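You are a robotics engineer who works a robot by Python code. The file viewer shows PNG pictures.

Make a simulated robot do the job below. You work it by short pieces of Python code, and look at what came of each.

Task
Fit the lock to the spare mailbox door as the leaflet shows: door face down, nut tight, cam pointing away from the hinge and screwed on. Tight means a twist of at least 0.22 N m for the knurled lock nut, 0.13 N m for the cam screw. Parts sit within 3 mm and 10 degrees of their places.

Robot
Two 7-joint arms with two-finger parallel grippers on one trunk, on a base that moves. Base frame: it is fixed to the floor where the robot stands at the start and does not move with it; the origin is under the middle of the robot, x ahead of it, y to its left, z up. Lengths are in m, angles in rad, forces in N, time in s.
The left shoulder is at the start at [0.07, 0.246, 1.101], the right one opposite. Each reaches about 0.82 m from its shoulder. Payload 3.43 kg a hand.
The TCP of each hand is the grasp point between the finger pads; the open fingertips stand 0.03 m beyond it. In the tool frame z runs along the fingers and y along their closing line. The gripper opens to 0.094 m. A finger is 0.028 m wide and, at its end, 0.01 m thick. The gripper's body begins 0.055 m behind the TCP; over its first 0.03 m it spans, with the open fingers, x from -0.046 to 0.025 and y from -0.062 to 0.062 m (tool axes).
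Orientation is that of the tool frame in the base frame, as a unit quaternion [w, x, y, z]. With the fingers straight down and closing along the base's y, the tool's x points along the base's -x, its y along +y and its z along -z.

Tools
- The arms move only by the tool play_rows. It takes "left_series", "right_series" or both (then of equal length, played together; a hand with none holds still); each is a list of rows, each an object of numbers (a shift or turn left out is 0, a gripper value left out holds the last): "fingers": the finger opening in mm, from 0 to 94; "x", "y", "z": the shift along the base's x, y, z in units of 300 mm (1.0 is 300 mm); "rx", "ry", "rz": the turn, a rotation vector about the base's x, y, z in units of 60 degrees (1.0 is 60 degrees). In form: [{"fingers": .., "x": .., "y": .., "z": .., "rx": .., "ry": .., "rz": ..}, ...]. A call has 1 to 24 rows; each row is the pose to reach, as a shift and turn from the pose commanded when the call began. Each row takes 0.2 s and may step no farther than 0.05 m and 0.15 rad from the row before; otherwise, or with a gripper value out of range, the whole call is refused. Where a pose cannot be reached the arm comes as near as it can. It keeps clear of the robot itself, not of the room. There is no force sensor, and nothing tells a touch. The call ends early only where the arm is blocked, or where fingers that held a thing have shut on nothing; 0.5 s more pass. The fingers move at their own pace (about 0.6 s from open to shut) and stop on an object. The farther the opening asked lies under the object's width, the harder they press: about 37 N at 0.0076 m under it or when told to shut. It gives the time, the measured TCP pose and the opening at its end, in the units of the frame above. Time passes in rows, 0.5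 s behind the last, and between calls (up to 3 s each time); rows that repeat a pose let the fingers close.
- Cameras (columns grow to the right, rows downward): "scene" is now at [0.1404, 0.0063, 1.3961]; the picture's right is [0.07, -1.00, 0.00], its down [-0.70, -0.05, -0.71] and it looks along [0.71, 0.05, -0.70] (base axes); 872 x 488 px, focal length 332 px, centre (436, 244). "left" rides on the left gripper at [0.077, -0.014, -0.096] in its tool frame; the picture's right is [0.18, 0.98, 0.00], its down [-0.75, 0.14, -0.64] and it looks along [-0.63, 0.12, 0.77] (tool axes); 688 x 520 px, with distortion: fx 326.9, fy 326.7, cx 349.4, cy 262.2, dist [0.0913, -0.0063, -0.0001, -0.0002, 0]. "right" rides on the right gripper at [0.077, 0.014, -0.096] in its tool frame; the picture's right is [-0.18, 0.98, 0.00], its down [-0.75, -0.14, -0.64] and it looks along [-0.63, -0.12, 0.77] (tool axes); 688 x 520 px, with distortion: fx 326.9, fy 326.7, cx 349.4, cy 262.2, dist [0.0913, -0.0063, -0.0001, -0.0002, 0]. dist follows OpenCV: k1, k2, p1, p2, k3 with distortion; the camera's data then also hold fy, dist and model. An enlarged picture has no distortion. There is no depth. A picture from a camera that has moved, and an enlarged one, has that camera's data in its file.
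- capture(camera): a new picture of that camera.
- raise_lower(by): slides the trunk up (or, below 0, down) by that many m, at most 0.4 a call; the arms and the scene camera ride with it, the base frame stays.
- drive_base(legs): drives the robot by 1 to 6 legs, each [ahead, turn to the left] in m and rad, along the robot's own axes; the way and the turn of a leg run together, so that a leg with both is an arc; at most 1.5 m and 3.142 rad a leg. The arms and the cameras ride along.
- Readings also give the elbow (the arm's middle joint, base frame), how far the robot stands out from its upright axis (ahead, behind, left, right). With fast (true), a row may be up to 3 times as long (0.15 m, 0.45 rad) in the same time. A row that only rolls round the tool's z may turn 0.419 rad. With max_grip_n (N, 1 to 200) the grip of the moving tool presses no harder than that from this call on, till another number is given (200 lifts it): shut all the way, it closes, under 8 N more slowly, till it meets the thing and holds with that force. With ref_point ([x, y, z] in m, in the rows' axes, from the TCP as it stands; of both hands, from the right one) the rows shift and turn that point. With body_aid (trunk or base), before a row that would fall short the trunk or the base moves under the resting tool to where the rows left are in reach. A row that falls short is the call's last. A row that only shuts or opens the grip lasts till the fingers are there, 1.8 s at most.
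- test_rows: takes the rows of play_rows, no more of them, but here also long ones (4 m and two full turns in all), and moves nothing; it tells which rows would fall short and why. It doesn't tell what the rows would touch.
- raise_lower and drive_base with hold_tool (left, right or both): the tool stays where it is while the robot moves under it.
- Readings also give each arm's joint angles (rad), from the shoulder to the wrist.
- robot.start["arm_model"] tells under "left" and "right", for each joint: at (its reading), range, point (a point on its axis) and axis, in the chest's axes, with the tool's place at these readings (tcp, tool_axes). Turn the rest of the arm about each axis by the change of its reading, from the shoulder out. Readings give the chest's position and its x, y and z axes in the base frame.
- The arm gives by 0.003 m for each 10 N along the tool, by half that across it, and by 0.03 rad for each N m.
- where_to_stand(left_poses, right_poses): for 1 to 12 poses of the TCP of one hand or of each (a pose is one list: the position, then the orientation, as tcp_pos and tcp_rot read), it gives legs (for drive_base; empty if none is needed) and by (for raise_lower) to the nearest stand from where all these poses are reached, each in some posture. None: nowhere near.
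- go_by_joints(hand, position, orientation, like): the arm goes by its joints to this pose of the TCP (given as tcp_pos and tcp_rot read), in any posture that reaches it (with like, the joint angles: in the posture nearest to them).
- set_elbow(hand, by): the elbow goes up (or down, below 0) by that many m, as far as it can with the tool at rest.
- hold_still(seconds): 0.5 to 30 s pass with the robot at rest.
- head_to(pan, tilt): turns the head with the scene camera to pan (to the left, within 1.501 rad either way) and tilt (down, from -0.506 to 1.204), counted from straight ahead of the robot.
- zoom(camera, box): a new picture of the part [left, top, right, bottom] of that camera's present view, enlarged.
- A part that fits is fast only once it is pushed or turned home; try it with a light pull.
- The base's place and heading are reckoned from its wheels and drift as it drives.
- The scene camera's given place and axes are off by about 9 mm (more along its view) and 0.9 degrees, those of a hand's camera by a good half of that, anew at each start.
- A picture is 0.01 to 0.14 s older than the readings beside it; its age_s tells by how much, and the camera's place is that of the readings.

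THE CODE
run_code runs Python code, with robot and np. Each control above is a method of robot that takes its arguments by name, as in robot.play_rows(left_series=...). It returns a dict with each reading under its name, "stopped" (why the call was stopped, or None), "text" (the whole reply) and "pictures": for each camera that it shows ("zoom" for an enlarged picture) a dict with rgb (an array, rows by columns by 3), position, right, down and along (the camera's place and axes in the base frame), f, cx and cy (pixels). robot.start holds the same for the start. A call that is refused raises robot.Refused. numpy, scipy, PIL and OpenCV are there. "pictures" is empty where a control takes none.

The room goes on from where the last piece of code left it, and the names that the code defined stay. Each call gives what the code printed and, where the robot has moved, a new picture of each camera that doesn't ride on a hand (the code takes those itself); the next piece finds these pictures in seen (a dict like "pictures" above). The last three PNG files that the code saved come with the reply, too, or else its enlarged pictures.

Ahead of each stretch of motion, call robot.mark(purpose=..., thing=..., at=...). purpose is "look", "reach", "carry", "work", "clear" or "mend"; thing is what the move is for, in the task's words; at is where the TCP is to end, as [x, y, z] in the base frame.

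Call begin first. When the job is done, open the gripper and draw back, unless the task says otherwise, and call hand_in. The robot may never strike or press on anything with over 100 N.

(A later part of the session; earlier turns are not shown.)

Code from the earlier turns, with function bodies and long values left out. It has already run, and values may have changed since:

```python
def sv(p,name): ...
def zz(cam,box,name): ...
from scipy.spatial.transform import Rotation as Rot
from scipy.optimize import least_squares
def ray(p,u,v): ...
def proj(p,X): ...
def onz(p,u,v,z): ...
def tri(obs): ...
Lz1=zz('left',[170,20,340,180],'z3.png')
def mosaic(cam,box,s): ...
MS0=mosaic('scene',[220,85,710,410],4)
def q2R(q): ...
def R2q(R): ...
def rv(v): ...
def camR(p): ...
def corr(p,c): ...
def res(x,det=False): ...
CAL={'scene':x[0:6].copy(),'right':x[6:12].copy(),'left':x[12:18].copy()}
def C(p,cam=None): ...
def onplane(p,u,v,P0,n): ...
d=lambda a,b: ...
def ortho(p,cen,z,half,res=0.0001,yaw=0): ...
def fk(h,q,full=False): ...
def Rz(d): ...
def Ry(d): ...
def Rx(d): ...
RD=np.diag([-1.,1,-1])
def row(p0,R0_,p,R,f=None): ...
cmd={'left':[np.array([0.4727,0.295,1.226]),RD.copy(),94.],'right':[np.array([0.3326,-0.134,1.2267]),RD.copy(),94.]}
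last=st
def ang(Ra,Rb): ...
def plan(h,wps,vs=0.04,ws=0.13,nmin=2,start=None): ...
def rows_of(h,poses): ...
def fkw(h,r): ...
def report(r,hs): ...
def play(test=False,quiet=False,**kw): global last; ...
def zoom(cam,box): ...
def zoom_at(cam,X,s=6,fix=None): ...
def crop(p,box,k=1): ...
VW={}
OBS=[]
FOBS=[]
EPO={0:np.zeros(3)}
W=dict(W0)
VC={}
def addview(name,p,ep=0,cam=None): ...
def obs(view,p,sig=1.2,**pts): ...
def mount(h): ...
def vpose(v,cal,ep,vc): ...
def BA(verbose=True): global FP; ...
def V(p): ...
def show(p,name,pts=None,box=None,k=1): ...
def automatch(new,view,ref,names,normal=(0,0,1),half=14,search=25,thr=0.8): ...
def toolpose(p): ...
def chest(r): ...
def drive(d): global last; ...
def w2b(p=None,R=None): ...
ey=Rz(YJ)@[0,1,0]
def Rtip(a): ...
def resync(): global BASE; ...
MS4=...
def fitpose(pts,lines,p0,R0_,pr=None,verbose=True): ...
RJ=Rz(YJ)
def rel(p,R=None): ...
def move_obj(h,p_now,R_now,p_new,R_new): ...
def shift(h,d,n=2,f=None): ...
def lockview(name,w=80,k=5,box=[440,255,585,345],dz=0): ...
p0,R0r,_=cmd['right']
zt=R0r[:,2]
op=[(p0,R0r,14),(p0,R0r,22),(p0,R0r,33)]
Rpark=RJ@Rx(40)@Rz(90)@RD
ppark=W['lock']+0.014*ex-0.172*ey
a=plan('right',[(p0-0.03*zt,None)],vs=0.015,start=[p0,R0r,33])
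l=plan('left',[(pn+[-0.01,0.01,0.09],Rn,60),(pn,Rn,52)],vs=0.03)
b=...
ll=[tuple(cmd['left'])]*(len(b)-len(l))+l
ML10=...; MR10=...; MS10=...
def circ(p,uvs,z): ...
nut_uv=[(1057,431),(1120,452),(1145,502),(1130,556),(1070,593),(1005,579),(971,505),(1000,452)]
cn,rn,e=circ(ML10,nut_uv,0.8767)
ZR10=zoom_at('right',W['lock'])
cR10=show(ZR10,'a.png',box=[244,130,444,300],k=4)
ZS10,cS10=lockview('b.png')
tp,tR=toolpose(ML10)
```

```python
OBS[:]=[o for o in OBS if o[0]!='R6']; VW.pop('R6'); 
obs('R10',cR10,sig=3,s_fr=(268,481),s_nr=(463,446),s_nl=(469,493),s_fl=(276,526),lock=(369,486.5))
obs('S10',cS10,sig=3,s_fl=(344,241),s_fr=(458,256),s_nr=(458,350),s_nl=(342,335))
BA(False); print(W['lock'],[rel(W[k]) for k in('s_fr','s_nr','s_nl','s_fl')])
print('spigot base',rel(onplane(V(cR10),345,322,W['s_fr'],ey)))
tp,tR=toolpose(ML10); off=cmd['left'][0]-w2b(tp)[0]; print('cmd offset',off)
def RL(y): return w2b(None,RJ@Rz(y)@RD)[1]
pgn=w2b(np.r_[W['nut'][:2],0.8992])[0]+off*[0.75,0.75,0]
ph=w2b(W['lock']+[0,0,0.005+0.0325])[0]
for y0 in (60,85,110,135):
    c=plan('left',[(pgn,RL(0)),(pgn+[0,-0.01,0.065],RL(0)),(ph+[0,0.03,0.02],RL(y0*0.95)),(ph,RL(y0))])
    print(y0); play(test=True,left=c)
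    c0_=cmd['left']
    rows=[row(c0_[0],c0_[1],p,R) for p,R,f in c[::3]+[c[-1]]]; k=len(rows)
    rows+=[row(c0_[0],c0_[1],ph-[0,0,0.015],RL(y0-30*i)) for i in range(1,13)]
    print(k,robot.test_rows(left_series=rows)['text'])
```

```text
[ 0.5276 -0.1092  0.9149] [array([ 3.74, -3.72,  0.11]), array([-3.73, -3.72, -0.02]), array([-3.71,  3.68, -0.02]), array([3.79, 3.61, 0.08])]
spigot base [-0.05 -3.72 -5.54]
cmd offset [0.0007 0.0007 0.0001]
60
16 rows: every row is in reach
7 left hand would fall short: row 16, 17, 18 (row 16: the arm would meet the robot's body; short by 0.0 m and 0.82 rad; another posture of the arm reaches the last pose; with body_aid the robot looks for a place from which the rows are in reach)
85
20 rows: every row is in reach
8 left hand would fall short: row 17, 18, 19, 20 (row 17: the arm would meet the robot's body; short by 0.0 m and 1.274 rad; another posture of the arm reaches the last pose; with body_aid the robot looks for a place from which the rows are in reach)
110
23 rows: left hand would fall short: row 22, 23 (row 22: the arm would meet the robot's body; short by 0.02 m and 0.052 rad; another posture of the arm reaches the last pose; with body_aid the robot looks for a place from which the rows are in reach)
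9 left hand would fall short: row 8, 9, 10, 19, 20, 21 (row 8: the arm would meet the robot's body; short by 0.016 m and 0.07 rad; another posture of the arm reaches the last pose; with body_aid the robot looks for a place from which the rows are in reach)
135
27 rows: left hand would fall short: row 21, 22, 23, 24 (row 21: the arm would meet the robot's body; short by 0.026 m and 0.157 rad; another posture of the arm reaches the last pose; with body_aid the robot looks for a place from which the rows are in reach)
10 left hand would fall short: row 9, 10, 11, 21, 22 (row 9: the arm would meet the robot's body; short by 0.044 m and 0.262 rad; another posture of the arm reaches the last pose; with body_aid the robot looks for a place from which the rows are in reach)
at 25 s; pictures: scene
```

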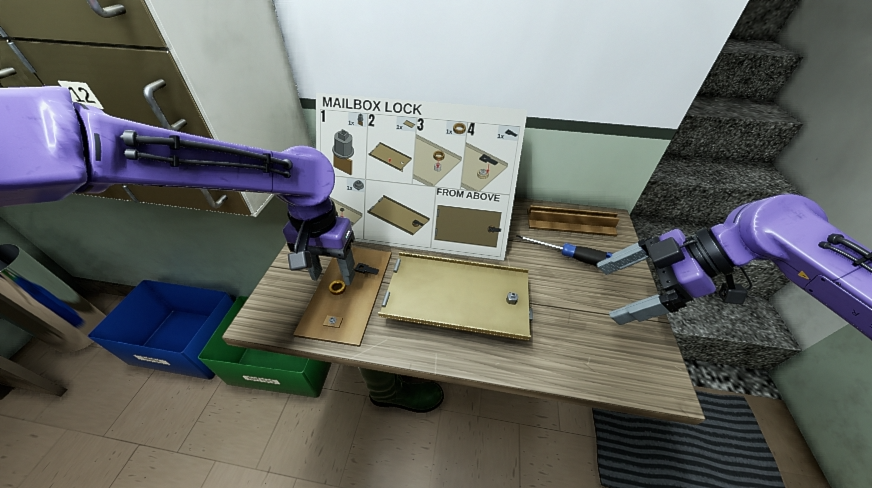

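```python
def rolltest(dl,dr,y0=85,z=-0.015,step=20,n=18):
    c0_=cmd['left']; c=[(pgn,RL(0)),(pgn+[0,-0.01,0.065],RL(0)),(ph+dl+[0,0.03,0.02],RL(y0*0.95)),(ph+dl,RL(y0))]
    rows=[row(c0_[0],c0_[1],p,R) for p,R in c]+[row(c0_[0],c0_[1],ph+dl+[0,0,z],RL(y0-step*i)) for i in range(1,n+1)]
    rr=[row(cmd['right'][0],cmd['right'][1],cmd['right'][0]+dr,cmd['right'][1])]*len(rows)
    print(dl,dr,y0,robot.test_rows(left_series=rows,right_series=rr)['text'])
rolltest(np.zeros(3),np.zeros(3))
rolltest(np.zeros(3),np.array([0,-0.03,0]))
rolltest(np.zeros(3),np.array([0,-0.1,0]))
rolltest(np.zeros(3),np.array([0,-0.1,0]),y0=120)
```

```text
[0. 0. 0.] [0. 0. 0.] 85 left hand would fall short: row 18, 19, 20, 21 (row 18: the arm would meet the robot's body; short by 0.0 m and 1.1 rad; another posture of the arm reaches the last pose; with body_aid the robot looks for a place from which the rows are in reach)
[0. 0. 0.] [ 0.   -0.03  0.  ] 85 left hand would fall short: row 18, 19, 20, 21 (row 18: the arm would meet the robot's body; short by 0.0 m and 1.1 rad; another posture of the arm reaches the last pose; with body_aid the robot looks for a place from which the rows are in reach)
[0. 0. 0.] [ 0.  -0.1  0. ] 85 left hand would fall short: row 18, 19, 20, 21 (row 18: the arm would meet the robot's body; short by 0.0 m and 1.1 rad; another posture of the arm reaches the last pose; with body_aid the robot looks for a place from which the rows are in reach)
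[0. 0. 0.] [ 0.  -0.1  0. ] 120 left hand would fall short: row 3, 4, 5, 20, 21, 22 (row 3: the arm would meet the robot's body; short by 0.013 m and 0.087 rad; another posture of the arm reaches the last pose; with body_aid the robot looks for a place from which the rows are in reach)
at 25 s; pictures: scene
```

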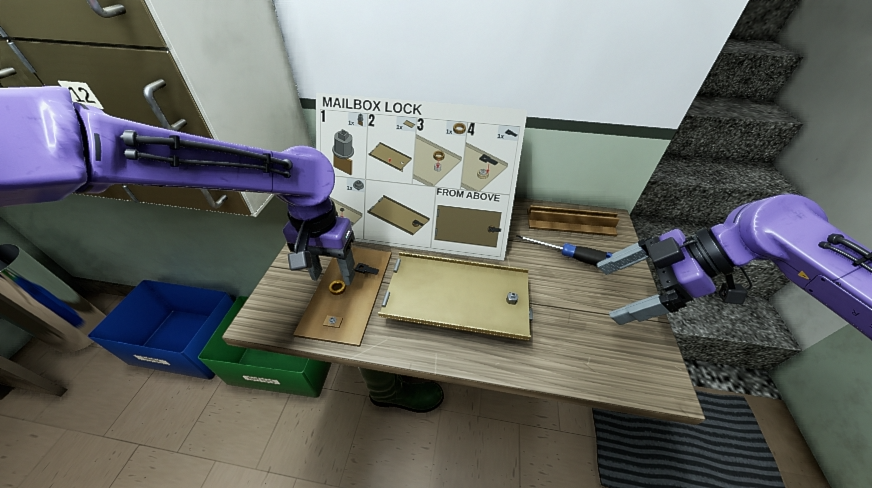

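```python
robot.mark(purpose='reach',thing='knurled lock nut',at=pgn.tolist())
r=play(left=plan('left',[(pgn,RL(0),42)],vs=0.018)+[(pgn,RL(0),0)],max_grip_n=20)
def lzoom(name,box=[250,130,480,304]):
    p=zoom('left',box); sv(p,name); return p
ZL11=lzoom('a.png')
if 0.025<r['left_finger_gap']<0.032:
    c=plan('left',[(pgn+[0,-0.008,0.06],RL(0)),(ph+[0,0.03,0.018],RL(72)),(ph,RL(75))])
    if 'every row' in play(test=True,left=c):
        robot.mark(purpose='carry',thing='knurled lock nut',at=(ph-[0,0,0.018]).tolist())
        r=play(left=c); print([l for l in r['text'].split('\n') if 'allow' in l or 'chest' in l])
        ZL12=lzoom('b.png'); RB=[322,183,437,270]; ZR12=zoom('right',RB); sv(ZR12,'c.png'); print(proj(V(ZR12),W['lock']),proj(V(ZL12),W['lock']))
```

```text
left t 27.3 cmd [0.5486 0.2185 0.8992] read-cmd mm [-2.  -0.3 -1.3] fk-cmd [-0.1 -0.1 -0.7] rot mrad [ 0.1  2.  -1.3] [ 2.9 -0.6  0.4] gap 0.0278 q [2.393, 0.33, 0.347, 1.703, -0.37, -1.016, 0.679]
17 rows: every row is in reach
left t 31.9 cmd [ 0.5288 -0.1107  0.9524] read-cmd mm [-1.3 -0.7  0.7] fk-cmd [-1.3 -1.  -0.3] rot mrad [-1.1  1.6  0.3] [-2.  -0.1  0.6] gap 0.0278 q [2.176, -0.3, 0.819, 1.096, -0.14, -1.421, 2.571]
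["left joints allow a turn about the tool's z of: [6.283, -0.175]", 'chest position: [0.023, -0.0014, 1.1018]', 'chest axes: [[1.0, 0.0022, -0.0001], [-0.0022, 1.0, 0.0004], [0.0001, -0.0004, 1.0]]']
[339.271  317.1959] [344.9646 204.8381]
at 32 s; pictures: scene, a.png, b.png, c.png
```

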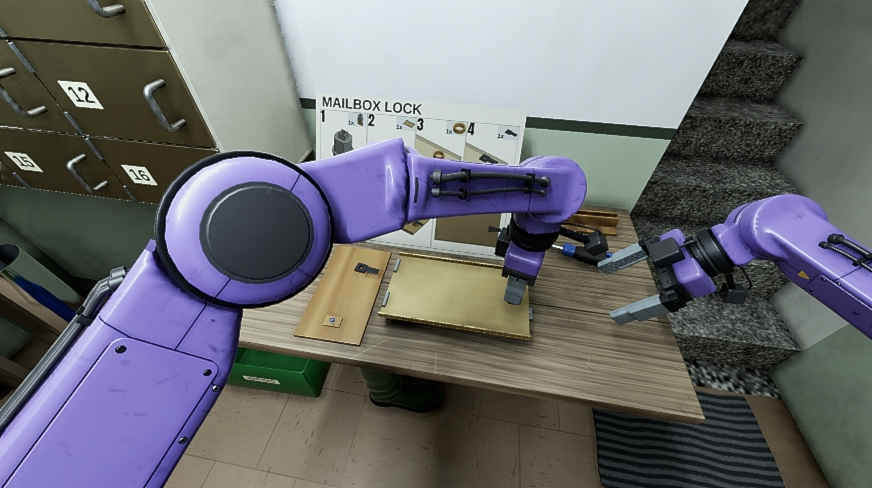

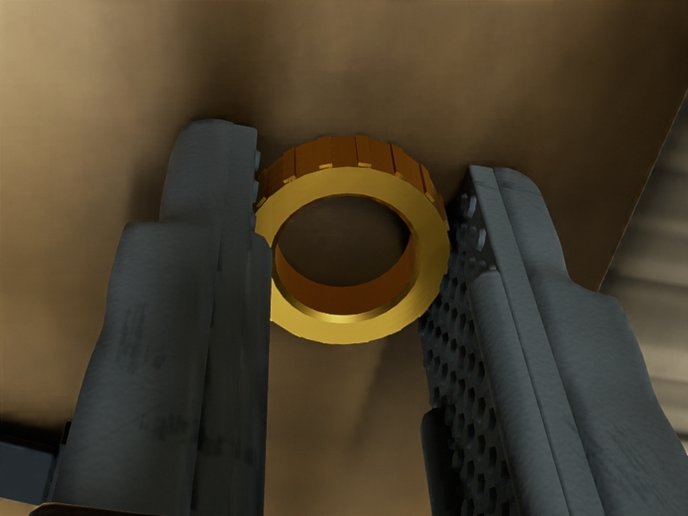

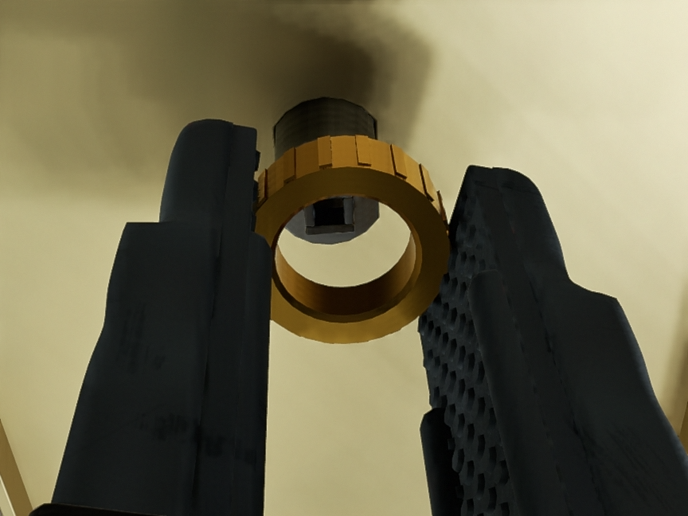

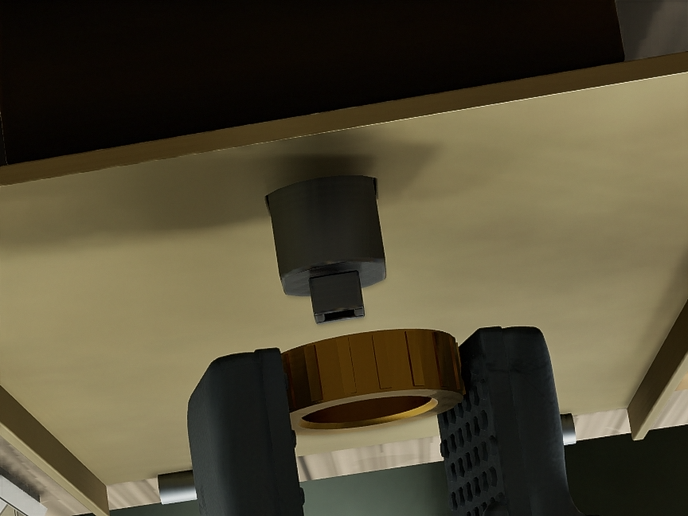

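```python
def gam(p,g=0.6):
    q=dict(p); q['rgb']=(255*(np.asarray(p['rgb'],float)/255)**g).astype(np.uint8); return q
LB=[310,158,425,245]
ZL12b=zoom('left',LB); sv(gam(ZL12b),'a.png')
cR12=crop(ZR12,[230,220,500,450],3); sv(gam(cR12),'b.png')
ML12=mosaic('left',[0,0,688,350],2); sv(ML12,'c.png')
```

```text
at 32 s; pictures: a.png, b.png, c.png
```

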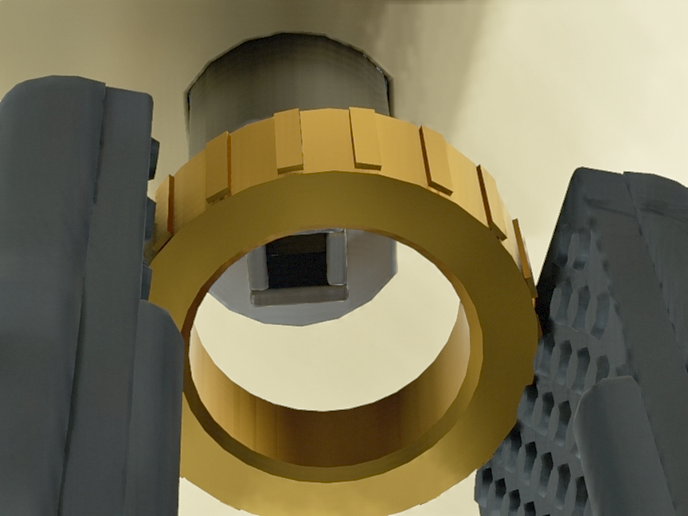

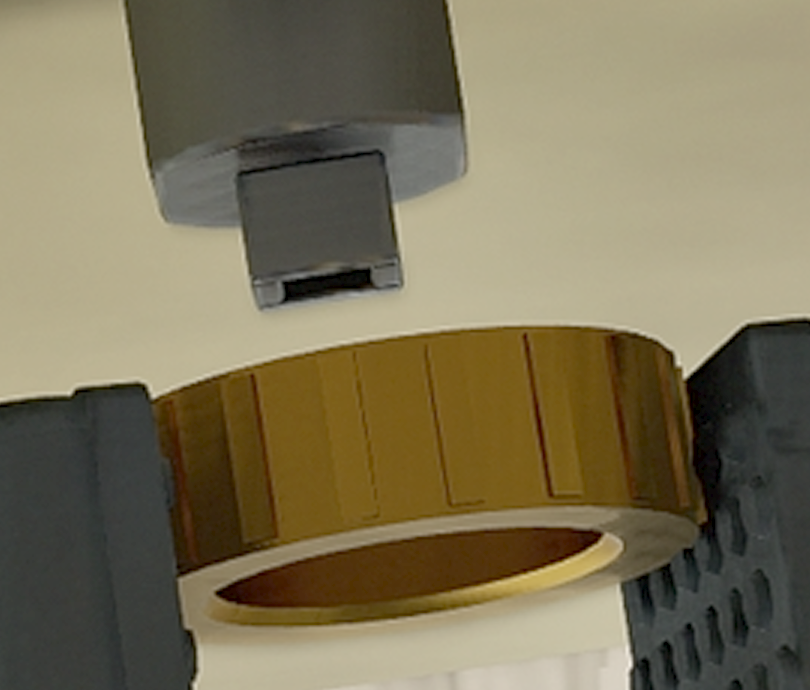

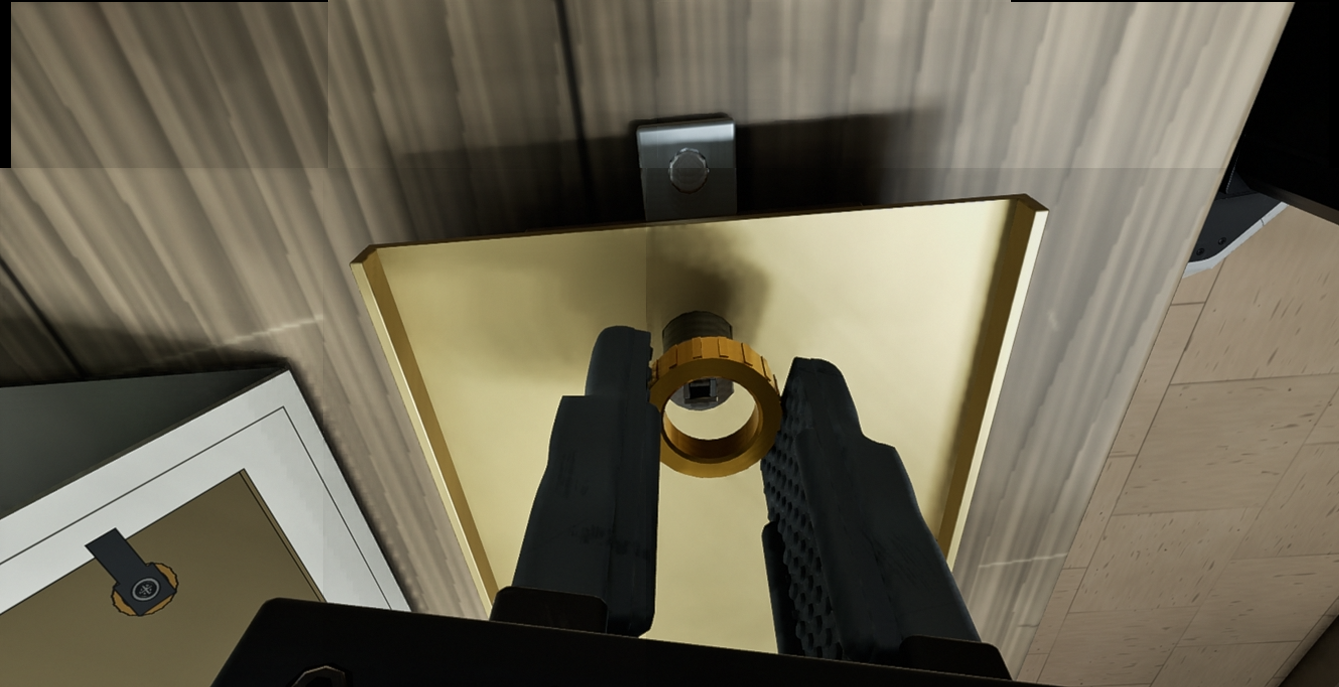

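```python
addview('L12',ML12,2); addview('R12',ZR12,2)
obs('L12',ML12,sig=1,lf1=(146,589),lf2=(289,370),boltR=(688,172),dfr=(351,265),dnr=(1049,210))
obs('L12',ZL12b,sig=1.5,s_fl=(250,306),s_nl=(348,299),b_nl=(397,273))
obs('S10',ZS10,dfr=(525.5,75.5),dnr=(537,442.5)); obs('R10',MR10,dfr=(414,496))
obs('R12',cR12,sig=2.5,s_fr=(251,279),s_nr=(399,256),s_nl=(404,287),s_fl=(259,310))
BA(); print(W['lock'],rel(W['dfr']),rel(W['dnr']))
def fitring(sets,c0,r0,verbose=True):
    """sets: (pic, key, uvs); key indexes rings (radius, dz) in r0; radius of each ring is free"""
    def res(x):
        r=[]
        for p,k,uvs in sets:
            q=V(p); a=np.linspace(0,2*np.pi,1441); rad=x[3+k]
            C_=proj(q,x[:3]+np.c_[rad*np.cos(a),rad*np.sin(a),np.full_like(a,r0[k][1])])
            for uv in uvs:
                i=np.argmin(np.linalg.norm(C_[:-1]-uv,axis=1)); d=C_[i+1]-C_[i]; d/=np.linalg.norm(d); e=np.array(uv)-C_[i]
                r.append((d[0]*e[1]-d[1]*e[0])/q['f']*1960)
        r+=[(x[3+k]-r0[k][0])/0.0005 for k in range(len(r0))]
        return np.array(r)
    s=least_squares(res,np.r_[c0,[v[0] for v in r0]],x_scale=0.001,diff_step=1e-6)
    if verbose: print('rms',np.sqrt((s.fun**2).mean()).round(2),'radii',s.x[3:])
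    return s.x[:3]
NL_in=[(330,217),(420,239),(474,302),(482,370),(430,453),(350,480),(260,469),(198,420),(186,310),(240,242)]
NL_out=[(330,170),(430,192),(505,250),(537,330),(240,192),(170,243),(440,493)]
NR_in=[(200,608),(240,622),(320,626),(450,611),(560,584),(622,547),(560,523),(420,534),(280,565)]
NR_out=[(200,570),(300,537),(420,515),(560,505),(660,511),(690,548)]
NR_bot=[(200,382),(300,355),(420,334),(530,325),(620,331)]
cn=fitring([(ZL12b,0,NL_in),(ZL12b,1,NL_out),(cR12,0,NR_in),(cR12,1,NR_out),(cR12,2,NR_bot)],W['lock']+[-0.002,0,0.015],[(0.011,0),(0.0145,0),(0.0145,-0.0095)])
print('nut top',rel(cn)); tp,tR=toolpose(ML12); print('tool',rel(tp),'nut in tool',tR.T@(cn-tp),Rot.from_matrix(tR@(RJ@Rz(75)@RD).T).as_rotvec())
print(rel(onplane(V(cR12),420,334,cn-0.0145*ey,ey)),rel(onplane(V(cR12),440,513,cn-0.0145*ey,ey)))
```

```text
cost 86.9 bad []
scene [ 0.0026 -0.0021  0.0108 -0.0096  0.0038 -0.0118]
right [ 0.0027  0.001   0.0012 -0.0033  0.0053  0.006 ]
left [-0.0065  0.0023  0.0031  0.0012 -0.0005  0.0046]
FP [0.0138 0.0299 0.001 ] EPO {0: array([0., 0., 0.]), 1: array([-0.0026, -0.0015,  0.0033]), 2: array([-0.0016,  0.0004,  0.0016])}
L4 [-0.   0.1 -0.1  0.2  0.2  0.2]
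S5 [ 0.1 -0.1  0.1 -0.2 -0.1  0.2]
R5 [ 0.4 -0.1 -0.5  0.3  0.9 -0.6]
L10 [-0.3  0.4  0.2 -0.2 -0.  -0.1]
R10 [ 0.3  0.   0.3  0.4 -0.6 -0.2]
S10 [ 0.1 -0.  -0.1  0.  -0.2 -0.2]
L12 [-1.9 -0.4 -0.1 -0.1  0.3 -0. ]
R12 [ 0.3  0.   0.3  0.3 -0.2 -0.4]
[ 0.5279 -0.1091  0.9148] [ 72.79 -30.62  -9.67] [-73.01 -29.97  -8.92]
rms 1.35 radii [0.0109 0.0144 0.0131]
nut top [-1.94 -1.2  15.97]
tool [-1.72 -1.02 38.33] nut in tool [0.0002 0.0002 0.0224] [-0.0013  0.0011  0.0021]
[ -4.13 -15.7    7.06] [ -3.79 -15.7   15.88]
at 32 s; pictures: none, as the robot has not moved
```

```python
NUT_T=tR.T@(cn-tp)
def register(p,view,sigp=0.003,sigr=0.002):
    """pose of one view from known points only"""
    v=VW[view]; O=[o for o in OBS if o[0]==view and o[1] in W]
    def res(x):
        pos,R=vpose(v,CAL[v['cam']],EPO[v['ep']],x); r=[]
        for o in O:
            y=R.T@(W[o[1]]-pos); r+=list((y[:2]/y[2]-o[2])/o[3])
        return np.r_[r,x[:3]/sigp,x[3:]/sigr]
    s=least_squares(res,np.zeros(6),x_scale=0.001,loss='soft_l1',f_scale=1.5); VC[view]=s.x
    print(view,'n',len(O),'corr',np.round(s.x*1e3,2),'max res',np.abs(s.fun[:-6]).max().round(1))
r=play(left=[(cmd['left'][0]+RJ@[0.0019,0.0012,-0.004],cmd['left'][1],0),(cmd['left'][0]+RJ@[0.0019,0.0012,-0.009],cmd['left'][1],0),(cmd['left'][0]+RJ@[0.0019,0.0012,-0.011],cmd['left'][1],0)])
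NV=13
def leftfix(ref=None,names=['lf1','lf2','boltR','dfr','dnr']):
    global NV
    NV+=1; M=mosaic('left',[0,0,688,350],2); nm='L%d'%NV; addview(nm,M,2); VC[nm]=VC['L12'].copy()
    automatch(M,nm,ref or ML12,names,thr=0.7); register(M,nm); tp,tR=toolpose(M); return M,tp,tR
M,tp,tR=leftfix(); print('nut top',rel(tp+tR@NUT_T))
def rview(name,box=[210,150,480,400],k=2.6,pts=None):
    Z=zoom('right',RB); Z['view']='R12'; c=crop(Z,box,k); show(gam(c),name,pts); return c
def lview(name,view=None,pts=None):
    Z=zoom('left',LB); 
    if view: Z['view']=view
    show(gam(Z),name,pts); return Z
def ring(c,r,n=36): a=np.linspace(0,2*np.pi,n,endpoint=False); return np.array(c)+np.c_[r*np.cos(a),r*np.sin(a),0*a]
zt=(tp+tR@NUT_T)[2]; ideal=np.r_[ring(np.r_[W['lock'][:2],zt],0.0109),[W[k] for k in('s_fr','s_nr','s_nl','s_fl')]]
cR=rview('a.png',pts=ideal); ZL=lview('b.png',M['view'],ideal)
```

```text
left t 33.0 cmd [ 0.5308 -0.1097  0.9414] read-cmd mm [ 0.3 -0.2 -0.7] fk-cmd [ 0.9  0.1 -0.8] rot mrad [-1.6 -1.1  0.3] [-1.9 -1.6  0.5] gap 0.0278 q [2.154, -0.305, 0.801, 1.089, -0.152, -1.398, 2.555]
L14 n 5 corr [-1.24  1.4   1.27  0.42  0.68 -0.66] max res 0.9
nut top [1.25 0.67 4.8 ]
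at 33 s; pictures: scene, a.png, b.png
```

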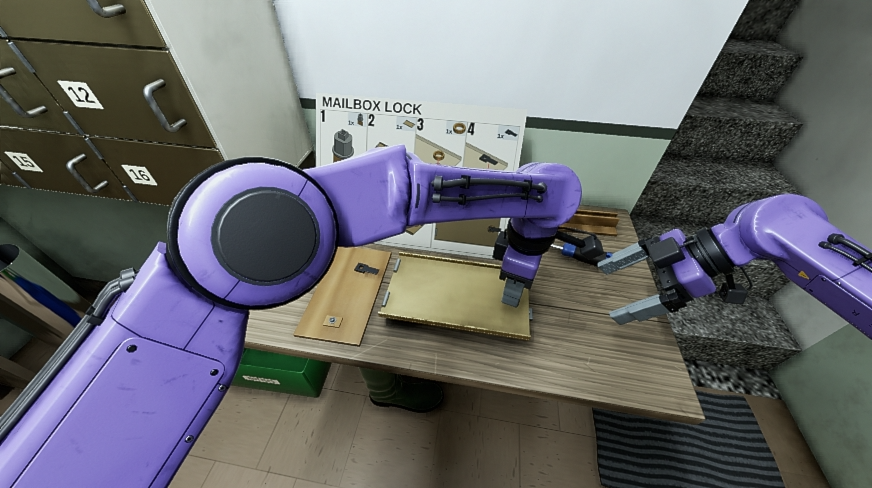

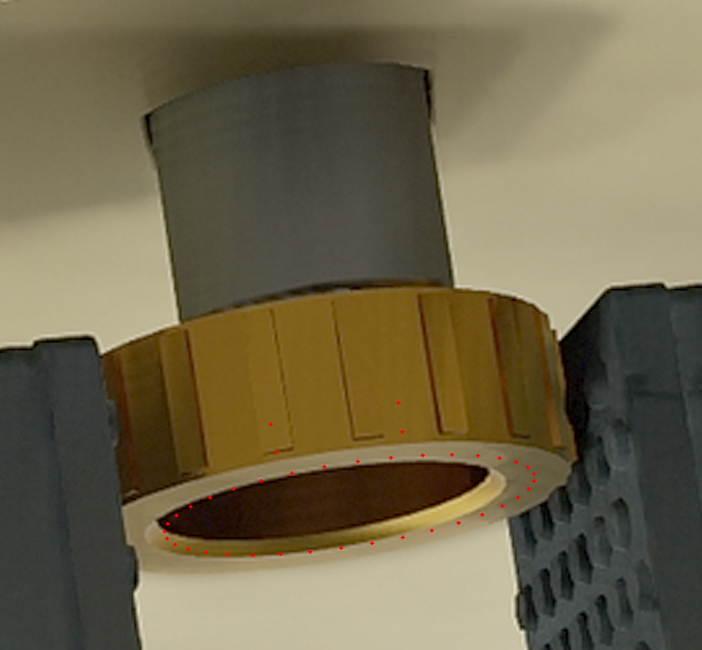

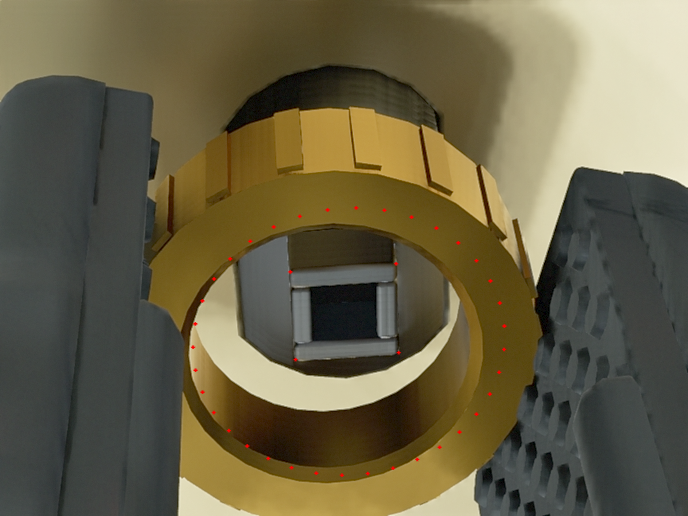

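```python
r=play(left=shift('left',RJ@[-0.0012,-0.0006,-0.0005],1))
M,tp,tR=leftfix(); print('nut top',rel(tp+tR@NUT_T))
zt=(tp+tR@NUT_T)[2]; ideal=np.r_[ring(np.r_[W['lock'][:2],zt],0.0109),[W[k] for k in('s_fr','s_nr','s_nl','s_fl')]]
cR=rview('a.png',pts=ideal); ZL=lview('b.png',M['view'],ideal)
```

```text
left t 33.5 cmd [ 0.5296 -0.1102  0.9409] read-cmd mm [ 0.9 -0.7 -0.3] fk-cmd [-0.5 -1.6 -0.6] rot mrad [-1.6 -1.1  0.3] [-2.6 -0.4  0.4] gap 0.0278 q [2.157, -0.309, 0.803, 1.093, -0.15, -1.395, 2.559]
L15 n 5 corr [-1.45  0.14  1.06  0.31  0.19  0.65] max res 0.6
nut top [-0.16 -0.65  4.41]
at 34 s; pictures: scene, a.png, b.png
```

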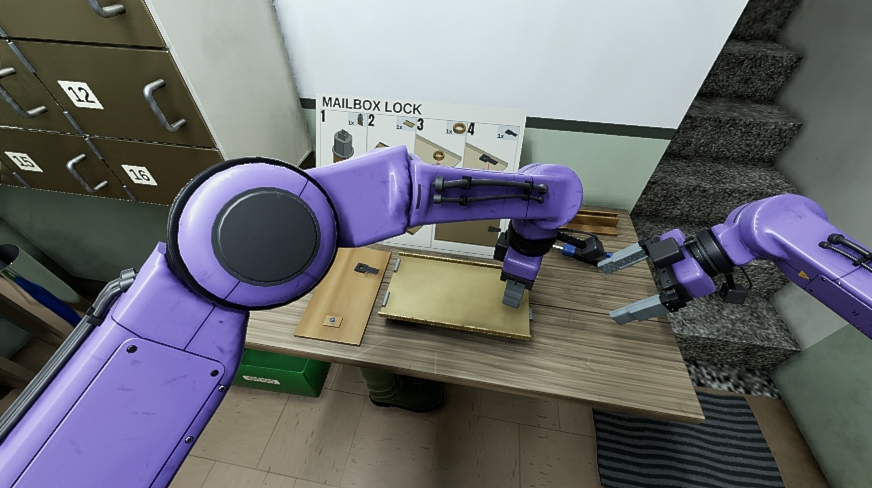

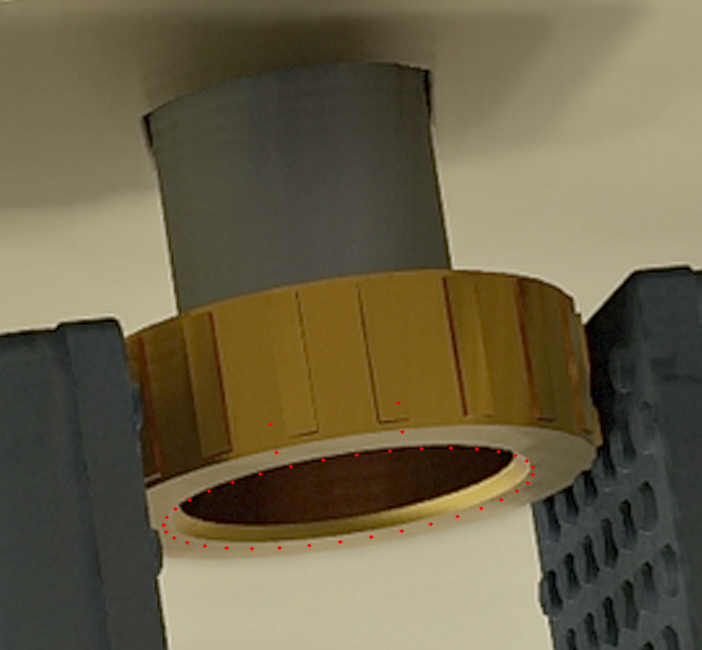

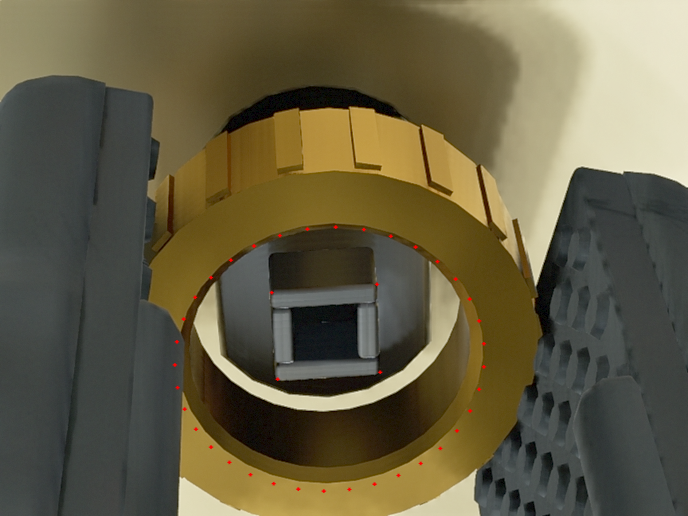

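```python
p0,R0l,_=cmd['left']
r=play(left=[(p0+RJ@[0.0001,0.0004,-0.001],R0l,0),(p0+RJ@[0.0001,0.0004,-0.0025],R0l,0),(p0+RJ@[0.0001,0.0004,-0.004],R0l,0)])
def nutlook(left=True):
    M,tp,tR=leftfix(); print('nut top',rel(tp+tR@NUT_T))
    zt=(tp+tR@NUT_T)[2]; ideal=np.r_[ring(np.r_[W['lock'][:2],zt],0.0109),[W[k] for k in('s_fr','s_nr','s_nl','s_fl')]]
    return rview('a.png',pts=ideal), lview('b.png',M['view'],ideal)
cR,ZL=nutlook()
```

```text
left t 34.4 cmd [ 0.5297 -0.1098  0.9369] read-cmd mm [-0.5 -0.   0.5] fk-cmd [-0.2 -1.  -0.4] rot mrad [-1.6 -1.1  0.3] [-2.3  0.4 -1.4] gap 0.0278 q [2.152, -0.309, 0.798, 1.096, -0.154, -1.386, 2.553]
L16 n 5 corr [-1.51  0.02  1.5   0.26  0.57 -0.56] max res 0.6
nut top [0.08 0.04 0.93]
at 34 s; pictures: scene, a.png, b.png
```

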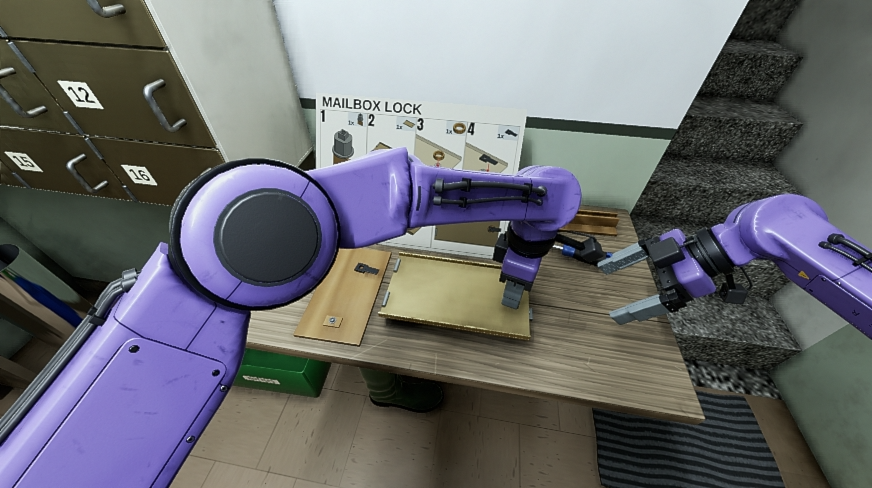

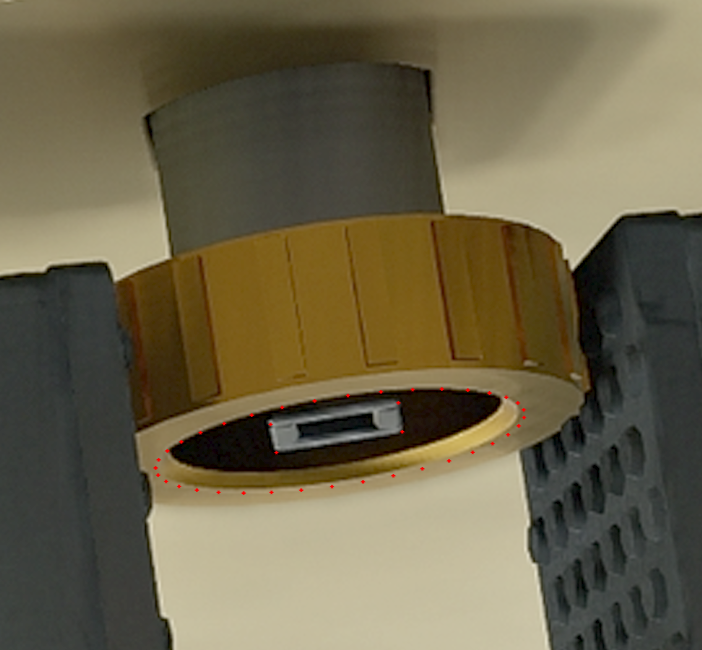

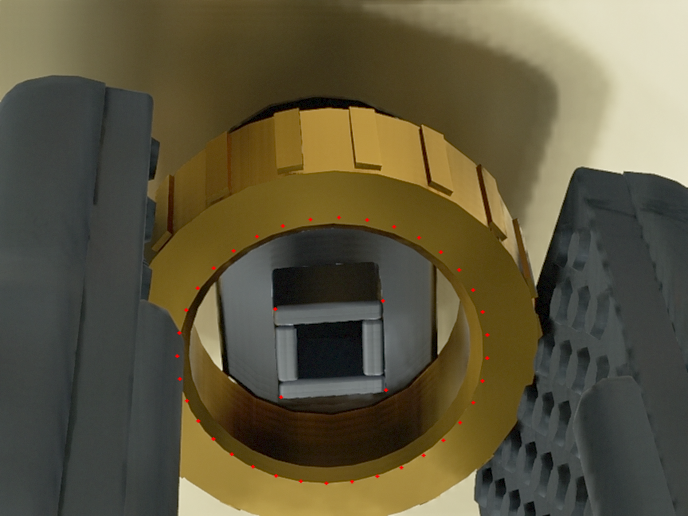

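```python
def nutz():
    M,tp,tR=leftfix(); o=rel(tp+tR@NUT_T); print('nut top',o,'press mm',round(o[2]-((cmd['left'][0][2]-0.9414)*1e3+4.9),2)); return o
r=play(left=shift('left',[0,0,-0.004],2)); o=nutz(); cR=rview('a.png')
```

```text
left t 35.2 cmd [ 0.5297 -0.1098  0.9329] read-cmd mm [ 0.2 -0.8  1.1] fk-cmd [ 0.3 -0.5 -0.4] rot mrad [-4.4 -0.7  0.3] [-1.9 -1.1 -0.4] gap 0.0278 q [2.147, -0.311, 0.792, 1.098, -0.159, -1.375, 2.55]
L17 n 5 corr [-0.65  0.58  0.18  0.35  0.15 -0.32] max res 0.6
nut top [ 0.23  0.33 -2.83] press mm 0.78
at 35 s; pictures: scene, a.png
```

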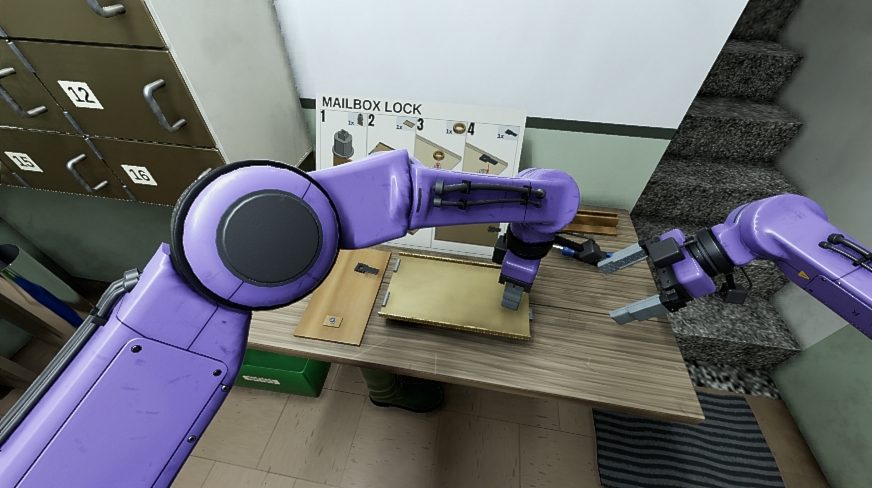

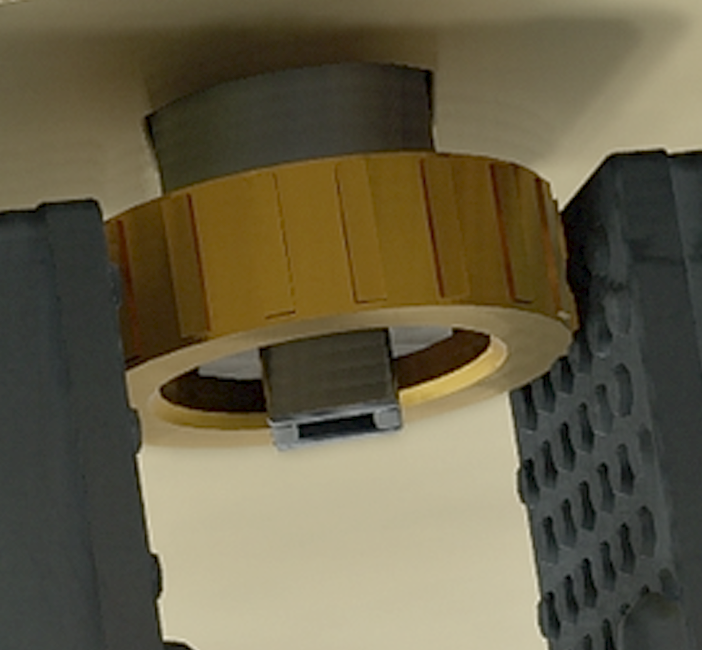

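```python
r=play(left=shift('left',RJ@[-0.0001,-0.0002,-0.0045],2)); o=nutz(); cR=rview('a.png',box=[200,120,470,370])
```

```text
left t 35.8 cmd [ 0.5296 -0.11    0.9284] read-cmd mm [-0.2 -0.4  2. ] fk-cmd [ 0.2 -0.8  2.5] rot mrad [-1.6 -1.1  0.3] [-2.7 -1.   0.1] gap 0.0278 q [2.142, -0.314, 0.789, 1.094, -0.159, -1.372, 2.548]
L18 n 4 corr [-0.52 -0.01 -0.22  0.46 -0.03 -0.79] max res 0.8
nut top [ 0.02 -0.07 -4.96] press mm 3.15
at 36 s; pictures: scene, a.png
```

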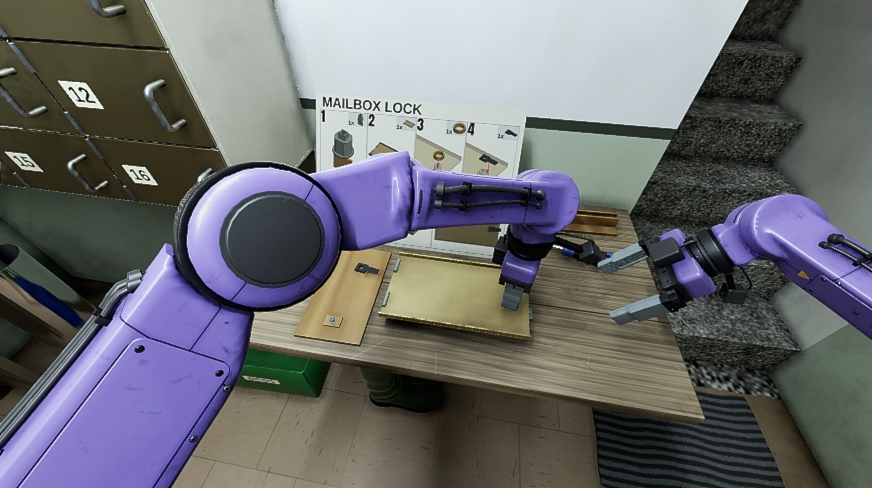

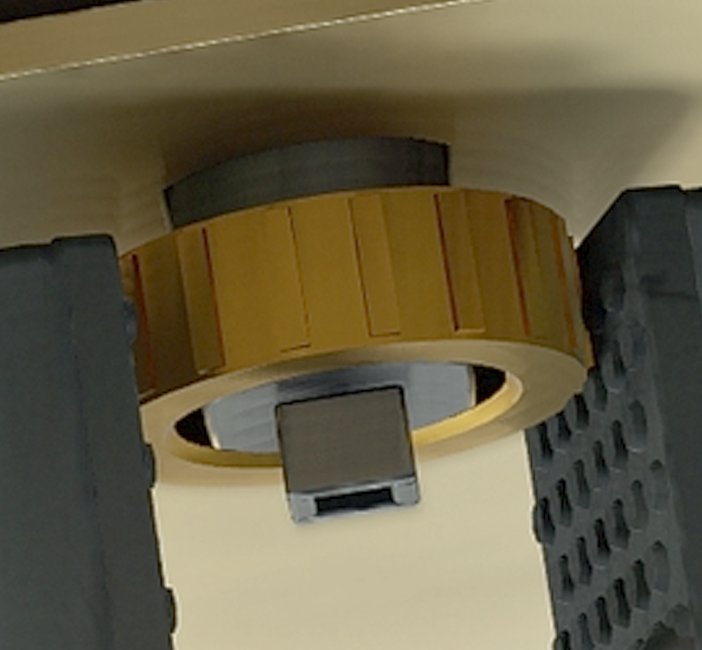

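```python
def roll(y0,y1,f=None,p=None,step=21):
    n=2
    while True:
        w=np.minimum(1,np.minimum((np.arange(n)+1)/2.,(n-np.arange(n))/2.)); s=np.cumsum(w)/w.sum()
        if abs(y1-y0)*w.max()/w.sum()<=step: break
        n+=1
    p=cmd['left'][0] if p is None else p
    return [(np.array(p),RL(y0+(y1-y0)*t),cmd['left'][2] if f is None else f) for t in s]
pl=roll(75,-165)
if 'every row' in play(test=True,left=pl):
    robot.mark(purpose='work',thing='knurled lock nut',at=cmd['left'][0].tolist())
    r=play(left=pl); print([l for l in r['text'].split('\n') if 'allow' in l])
    cR=rview('a.png',box=[200,120,470,370]); ZL=lview('b.png')
```

```text
13 rows: left hand would fall short: row 10, 11, 12, 13 (row 10: the arm would meet the robot's body; short by 0.0 m and 2.478 rad; another posture of the arm reaches the last pose; with body_aid the robot looks for a place from which the rows are in reach)
at 36 s; pictures: scene
```

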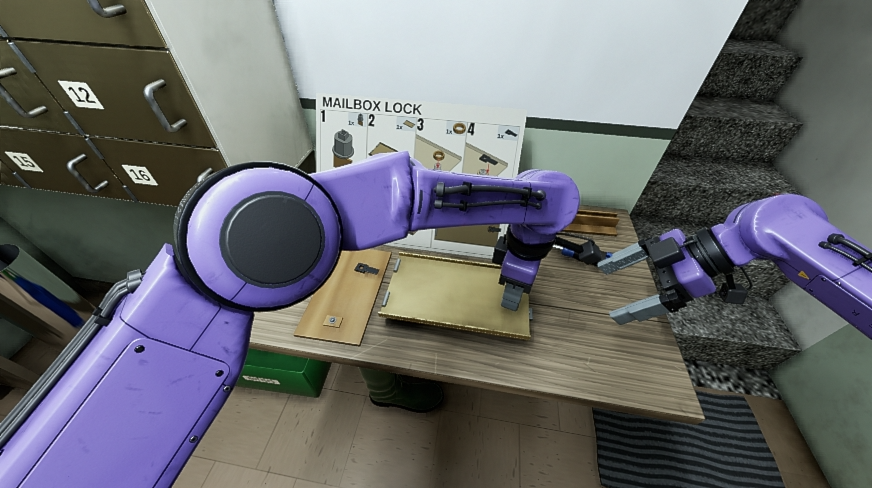

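```python
def rows_of(h,poses):
    c=cmd[h]; out=[]; f=c[2]; prev=np.zeros(3)
    for p,R,ff in poses:
        o=row(c[0],c[1],p,R,ff if (ff is not None and abs(ff-f)>1e-6) else None); f=ff if ff is not None else f
        v=np.array([o['rx'],o['ry'],o['rz']]); nv=np.linalg.norm(v)
        if nv>1e-6: v=min([v+v/nv*6*k for k in(-2,-1,0,1)],key=lambda u:np.linalg.norm(u-prev))
        prev=v; o['rx'],o['ry'],o['rz']=[float(t) for t in v]; out.append(o)
    return out
pl=roll(75,-225)
if 'every row' in play(test=True,left=pl):
    robot.mark(purpose='work',thing='knurled lock nut',at=cmd['left'][0].tolist())
    r=play(left=pl); print([l for l in r['text'].split('\n') if 'allow' in l])
    cR=rview('a.png',box=[200,120,470,370]); ZL=lview('b.png')
```

```text
16 rows: every row is in reach
left t 39.4 cmd [ 0.5296 -0.11    0.9284] read-cmd mm [-0.5 -0.6  2. ] fk-cmd [-1.  -1.4  0.9] rot mrad [ 1.9 -5.3  7.2] [ 3.  -3.8  7.5] gap 0.0278 q [1.515, -0.105, 1.702, 1.096, -0.997, -2.053, -2.126]
["left joints allow a turn about the tool's z of: [1.047, -5.411]"]
at 39 s; pictures: scene, a.png, b.png
```

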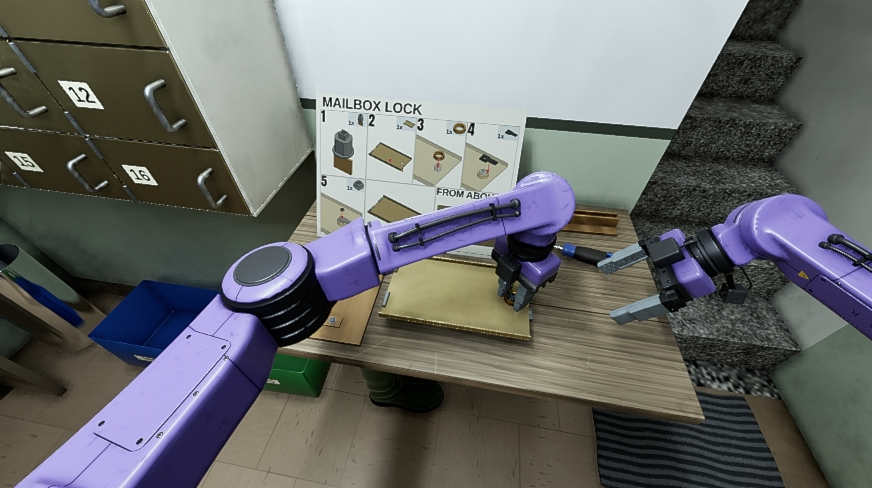

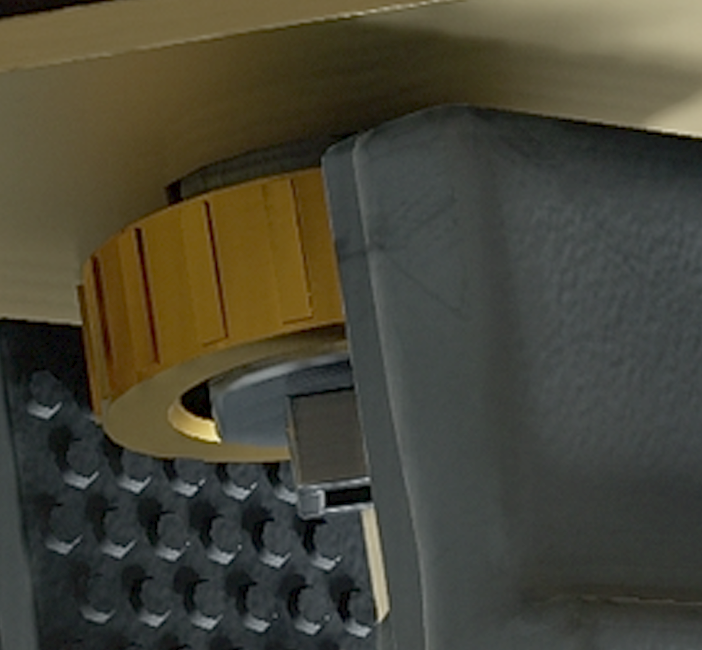

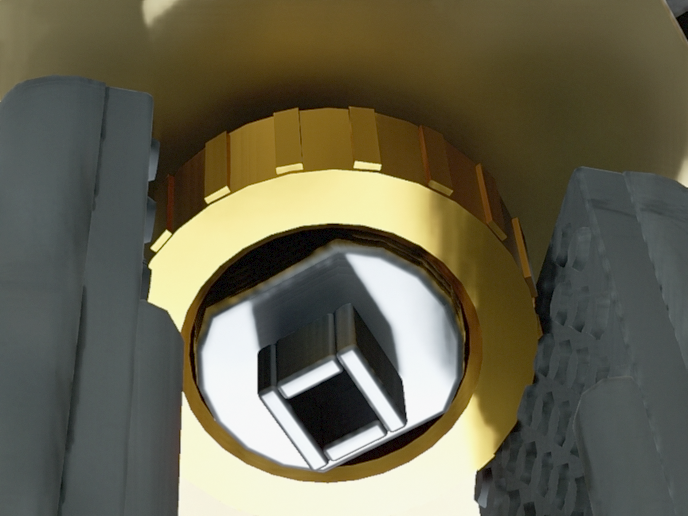

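```python
print('door top',rel(onplane(V(cR),310,147,W['lock']-0.0103*ey,ey)),'elbow',last['left_elbow'])
print('nut top',rel(onplane(V(cR),168,412,W['lock'],ey)),rel(onplane(V(cR),160,430,W['lock'],ey)))
p0=cmd['left'][0].copy(); p1=p0.copy(); p1[2]=0.9302
pl=[(p1,RL(-225),38)]*2+roll(-225,75,f=38,p=p1,step=23)
if 'every row' in play(test=True,left=pl):
    r=play(left=pl); o=nutz(); cR=rview('a.png',box=[200,120,470,370]); ZL=lview('b.png')
```

```text
door top [ -0.15 -10.3  -18.82] elbow [0.376, 0.1861, 1.0893]
nut top [10.56  0.   -7.46] [11.18 -0.   -6.45]
17 rows: every row is in reach
left t 43.2 cmd [ 0.5296 -0.11    0.9302] read-cmd mm [-0.6 -1.1 -0.3] fk-cmd [-0.6 -2.3 -0.3] rot mrad [6.1 1.8 5.6] [3.4 2.  5.2] gap 0.038 q [2.145, -0.328, 0.777, 1.087, -0.141, -1.375, 2.55]
L19 n 4 corr [-0.05  0.57 -0.57  0.57  0.39 -1.3 ] max res 1.0
nut top [ 0.11 -0.71 -5.83] press mm 0.47
at 43 s; pictures: scene, a.png, b.png
```

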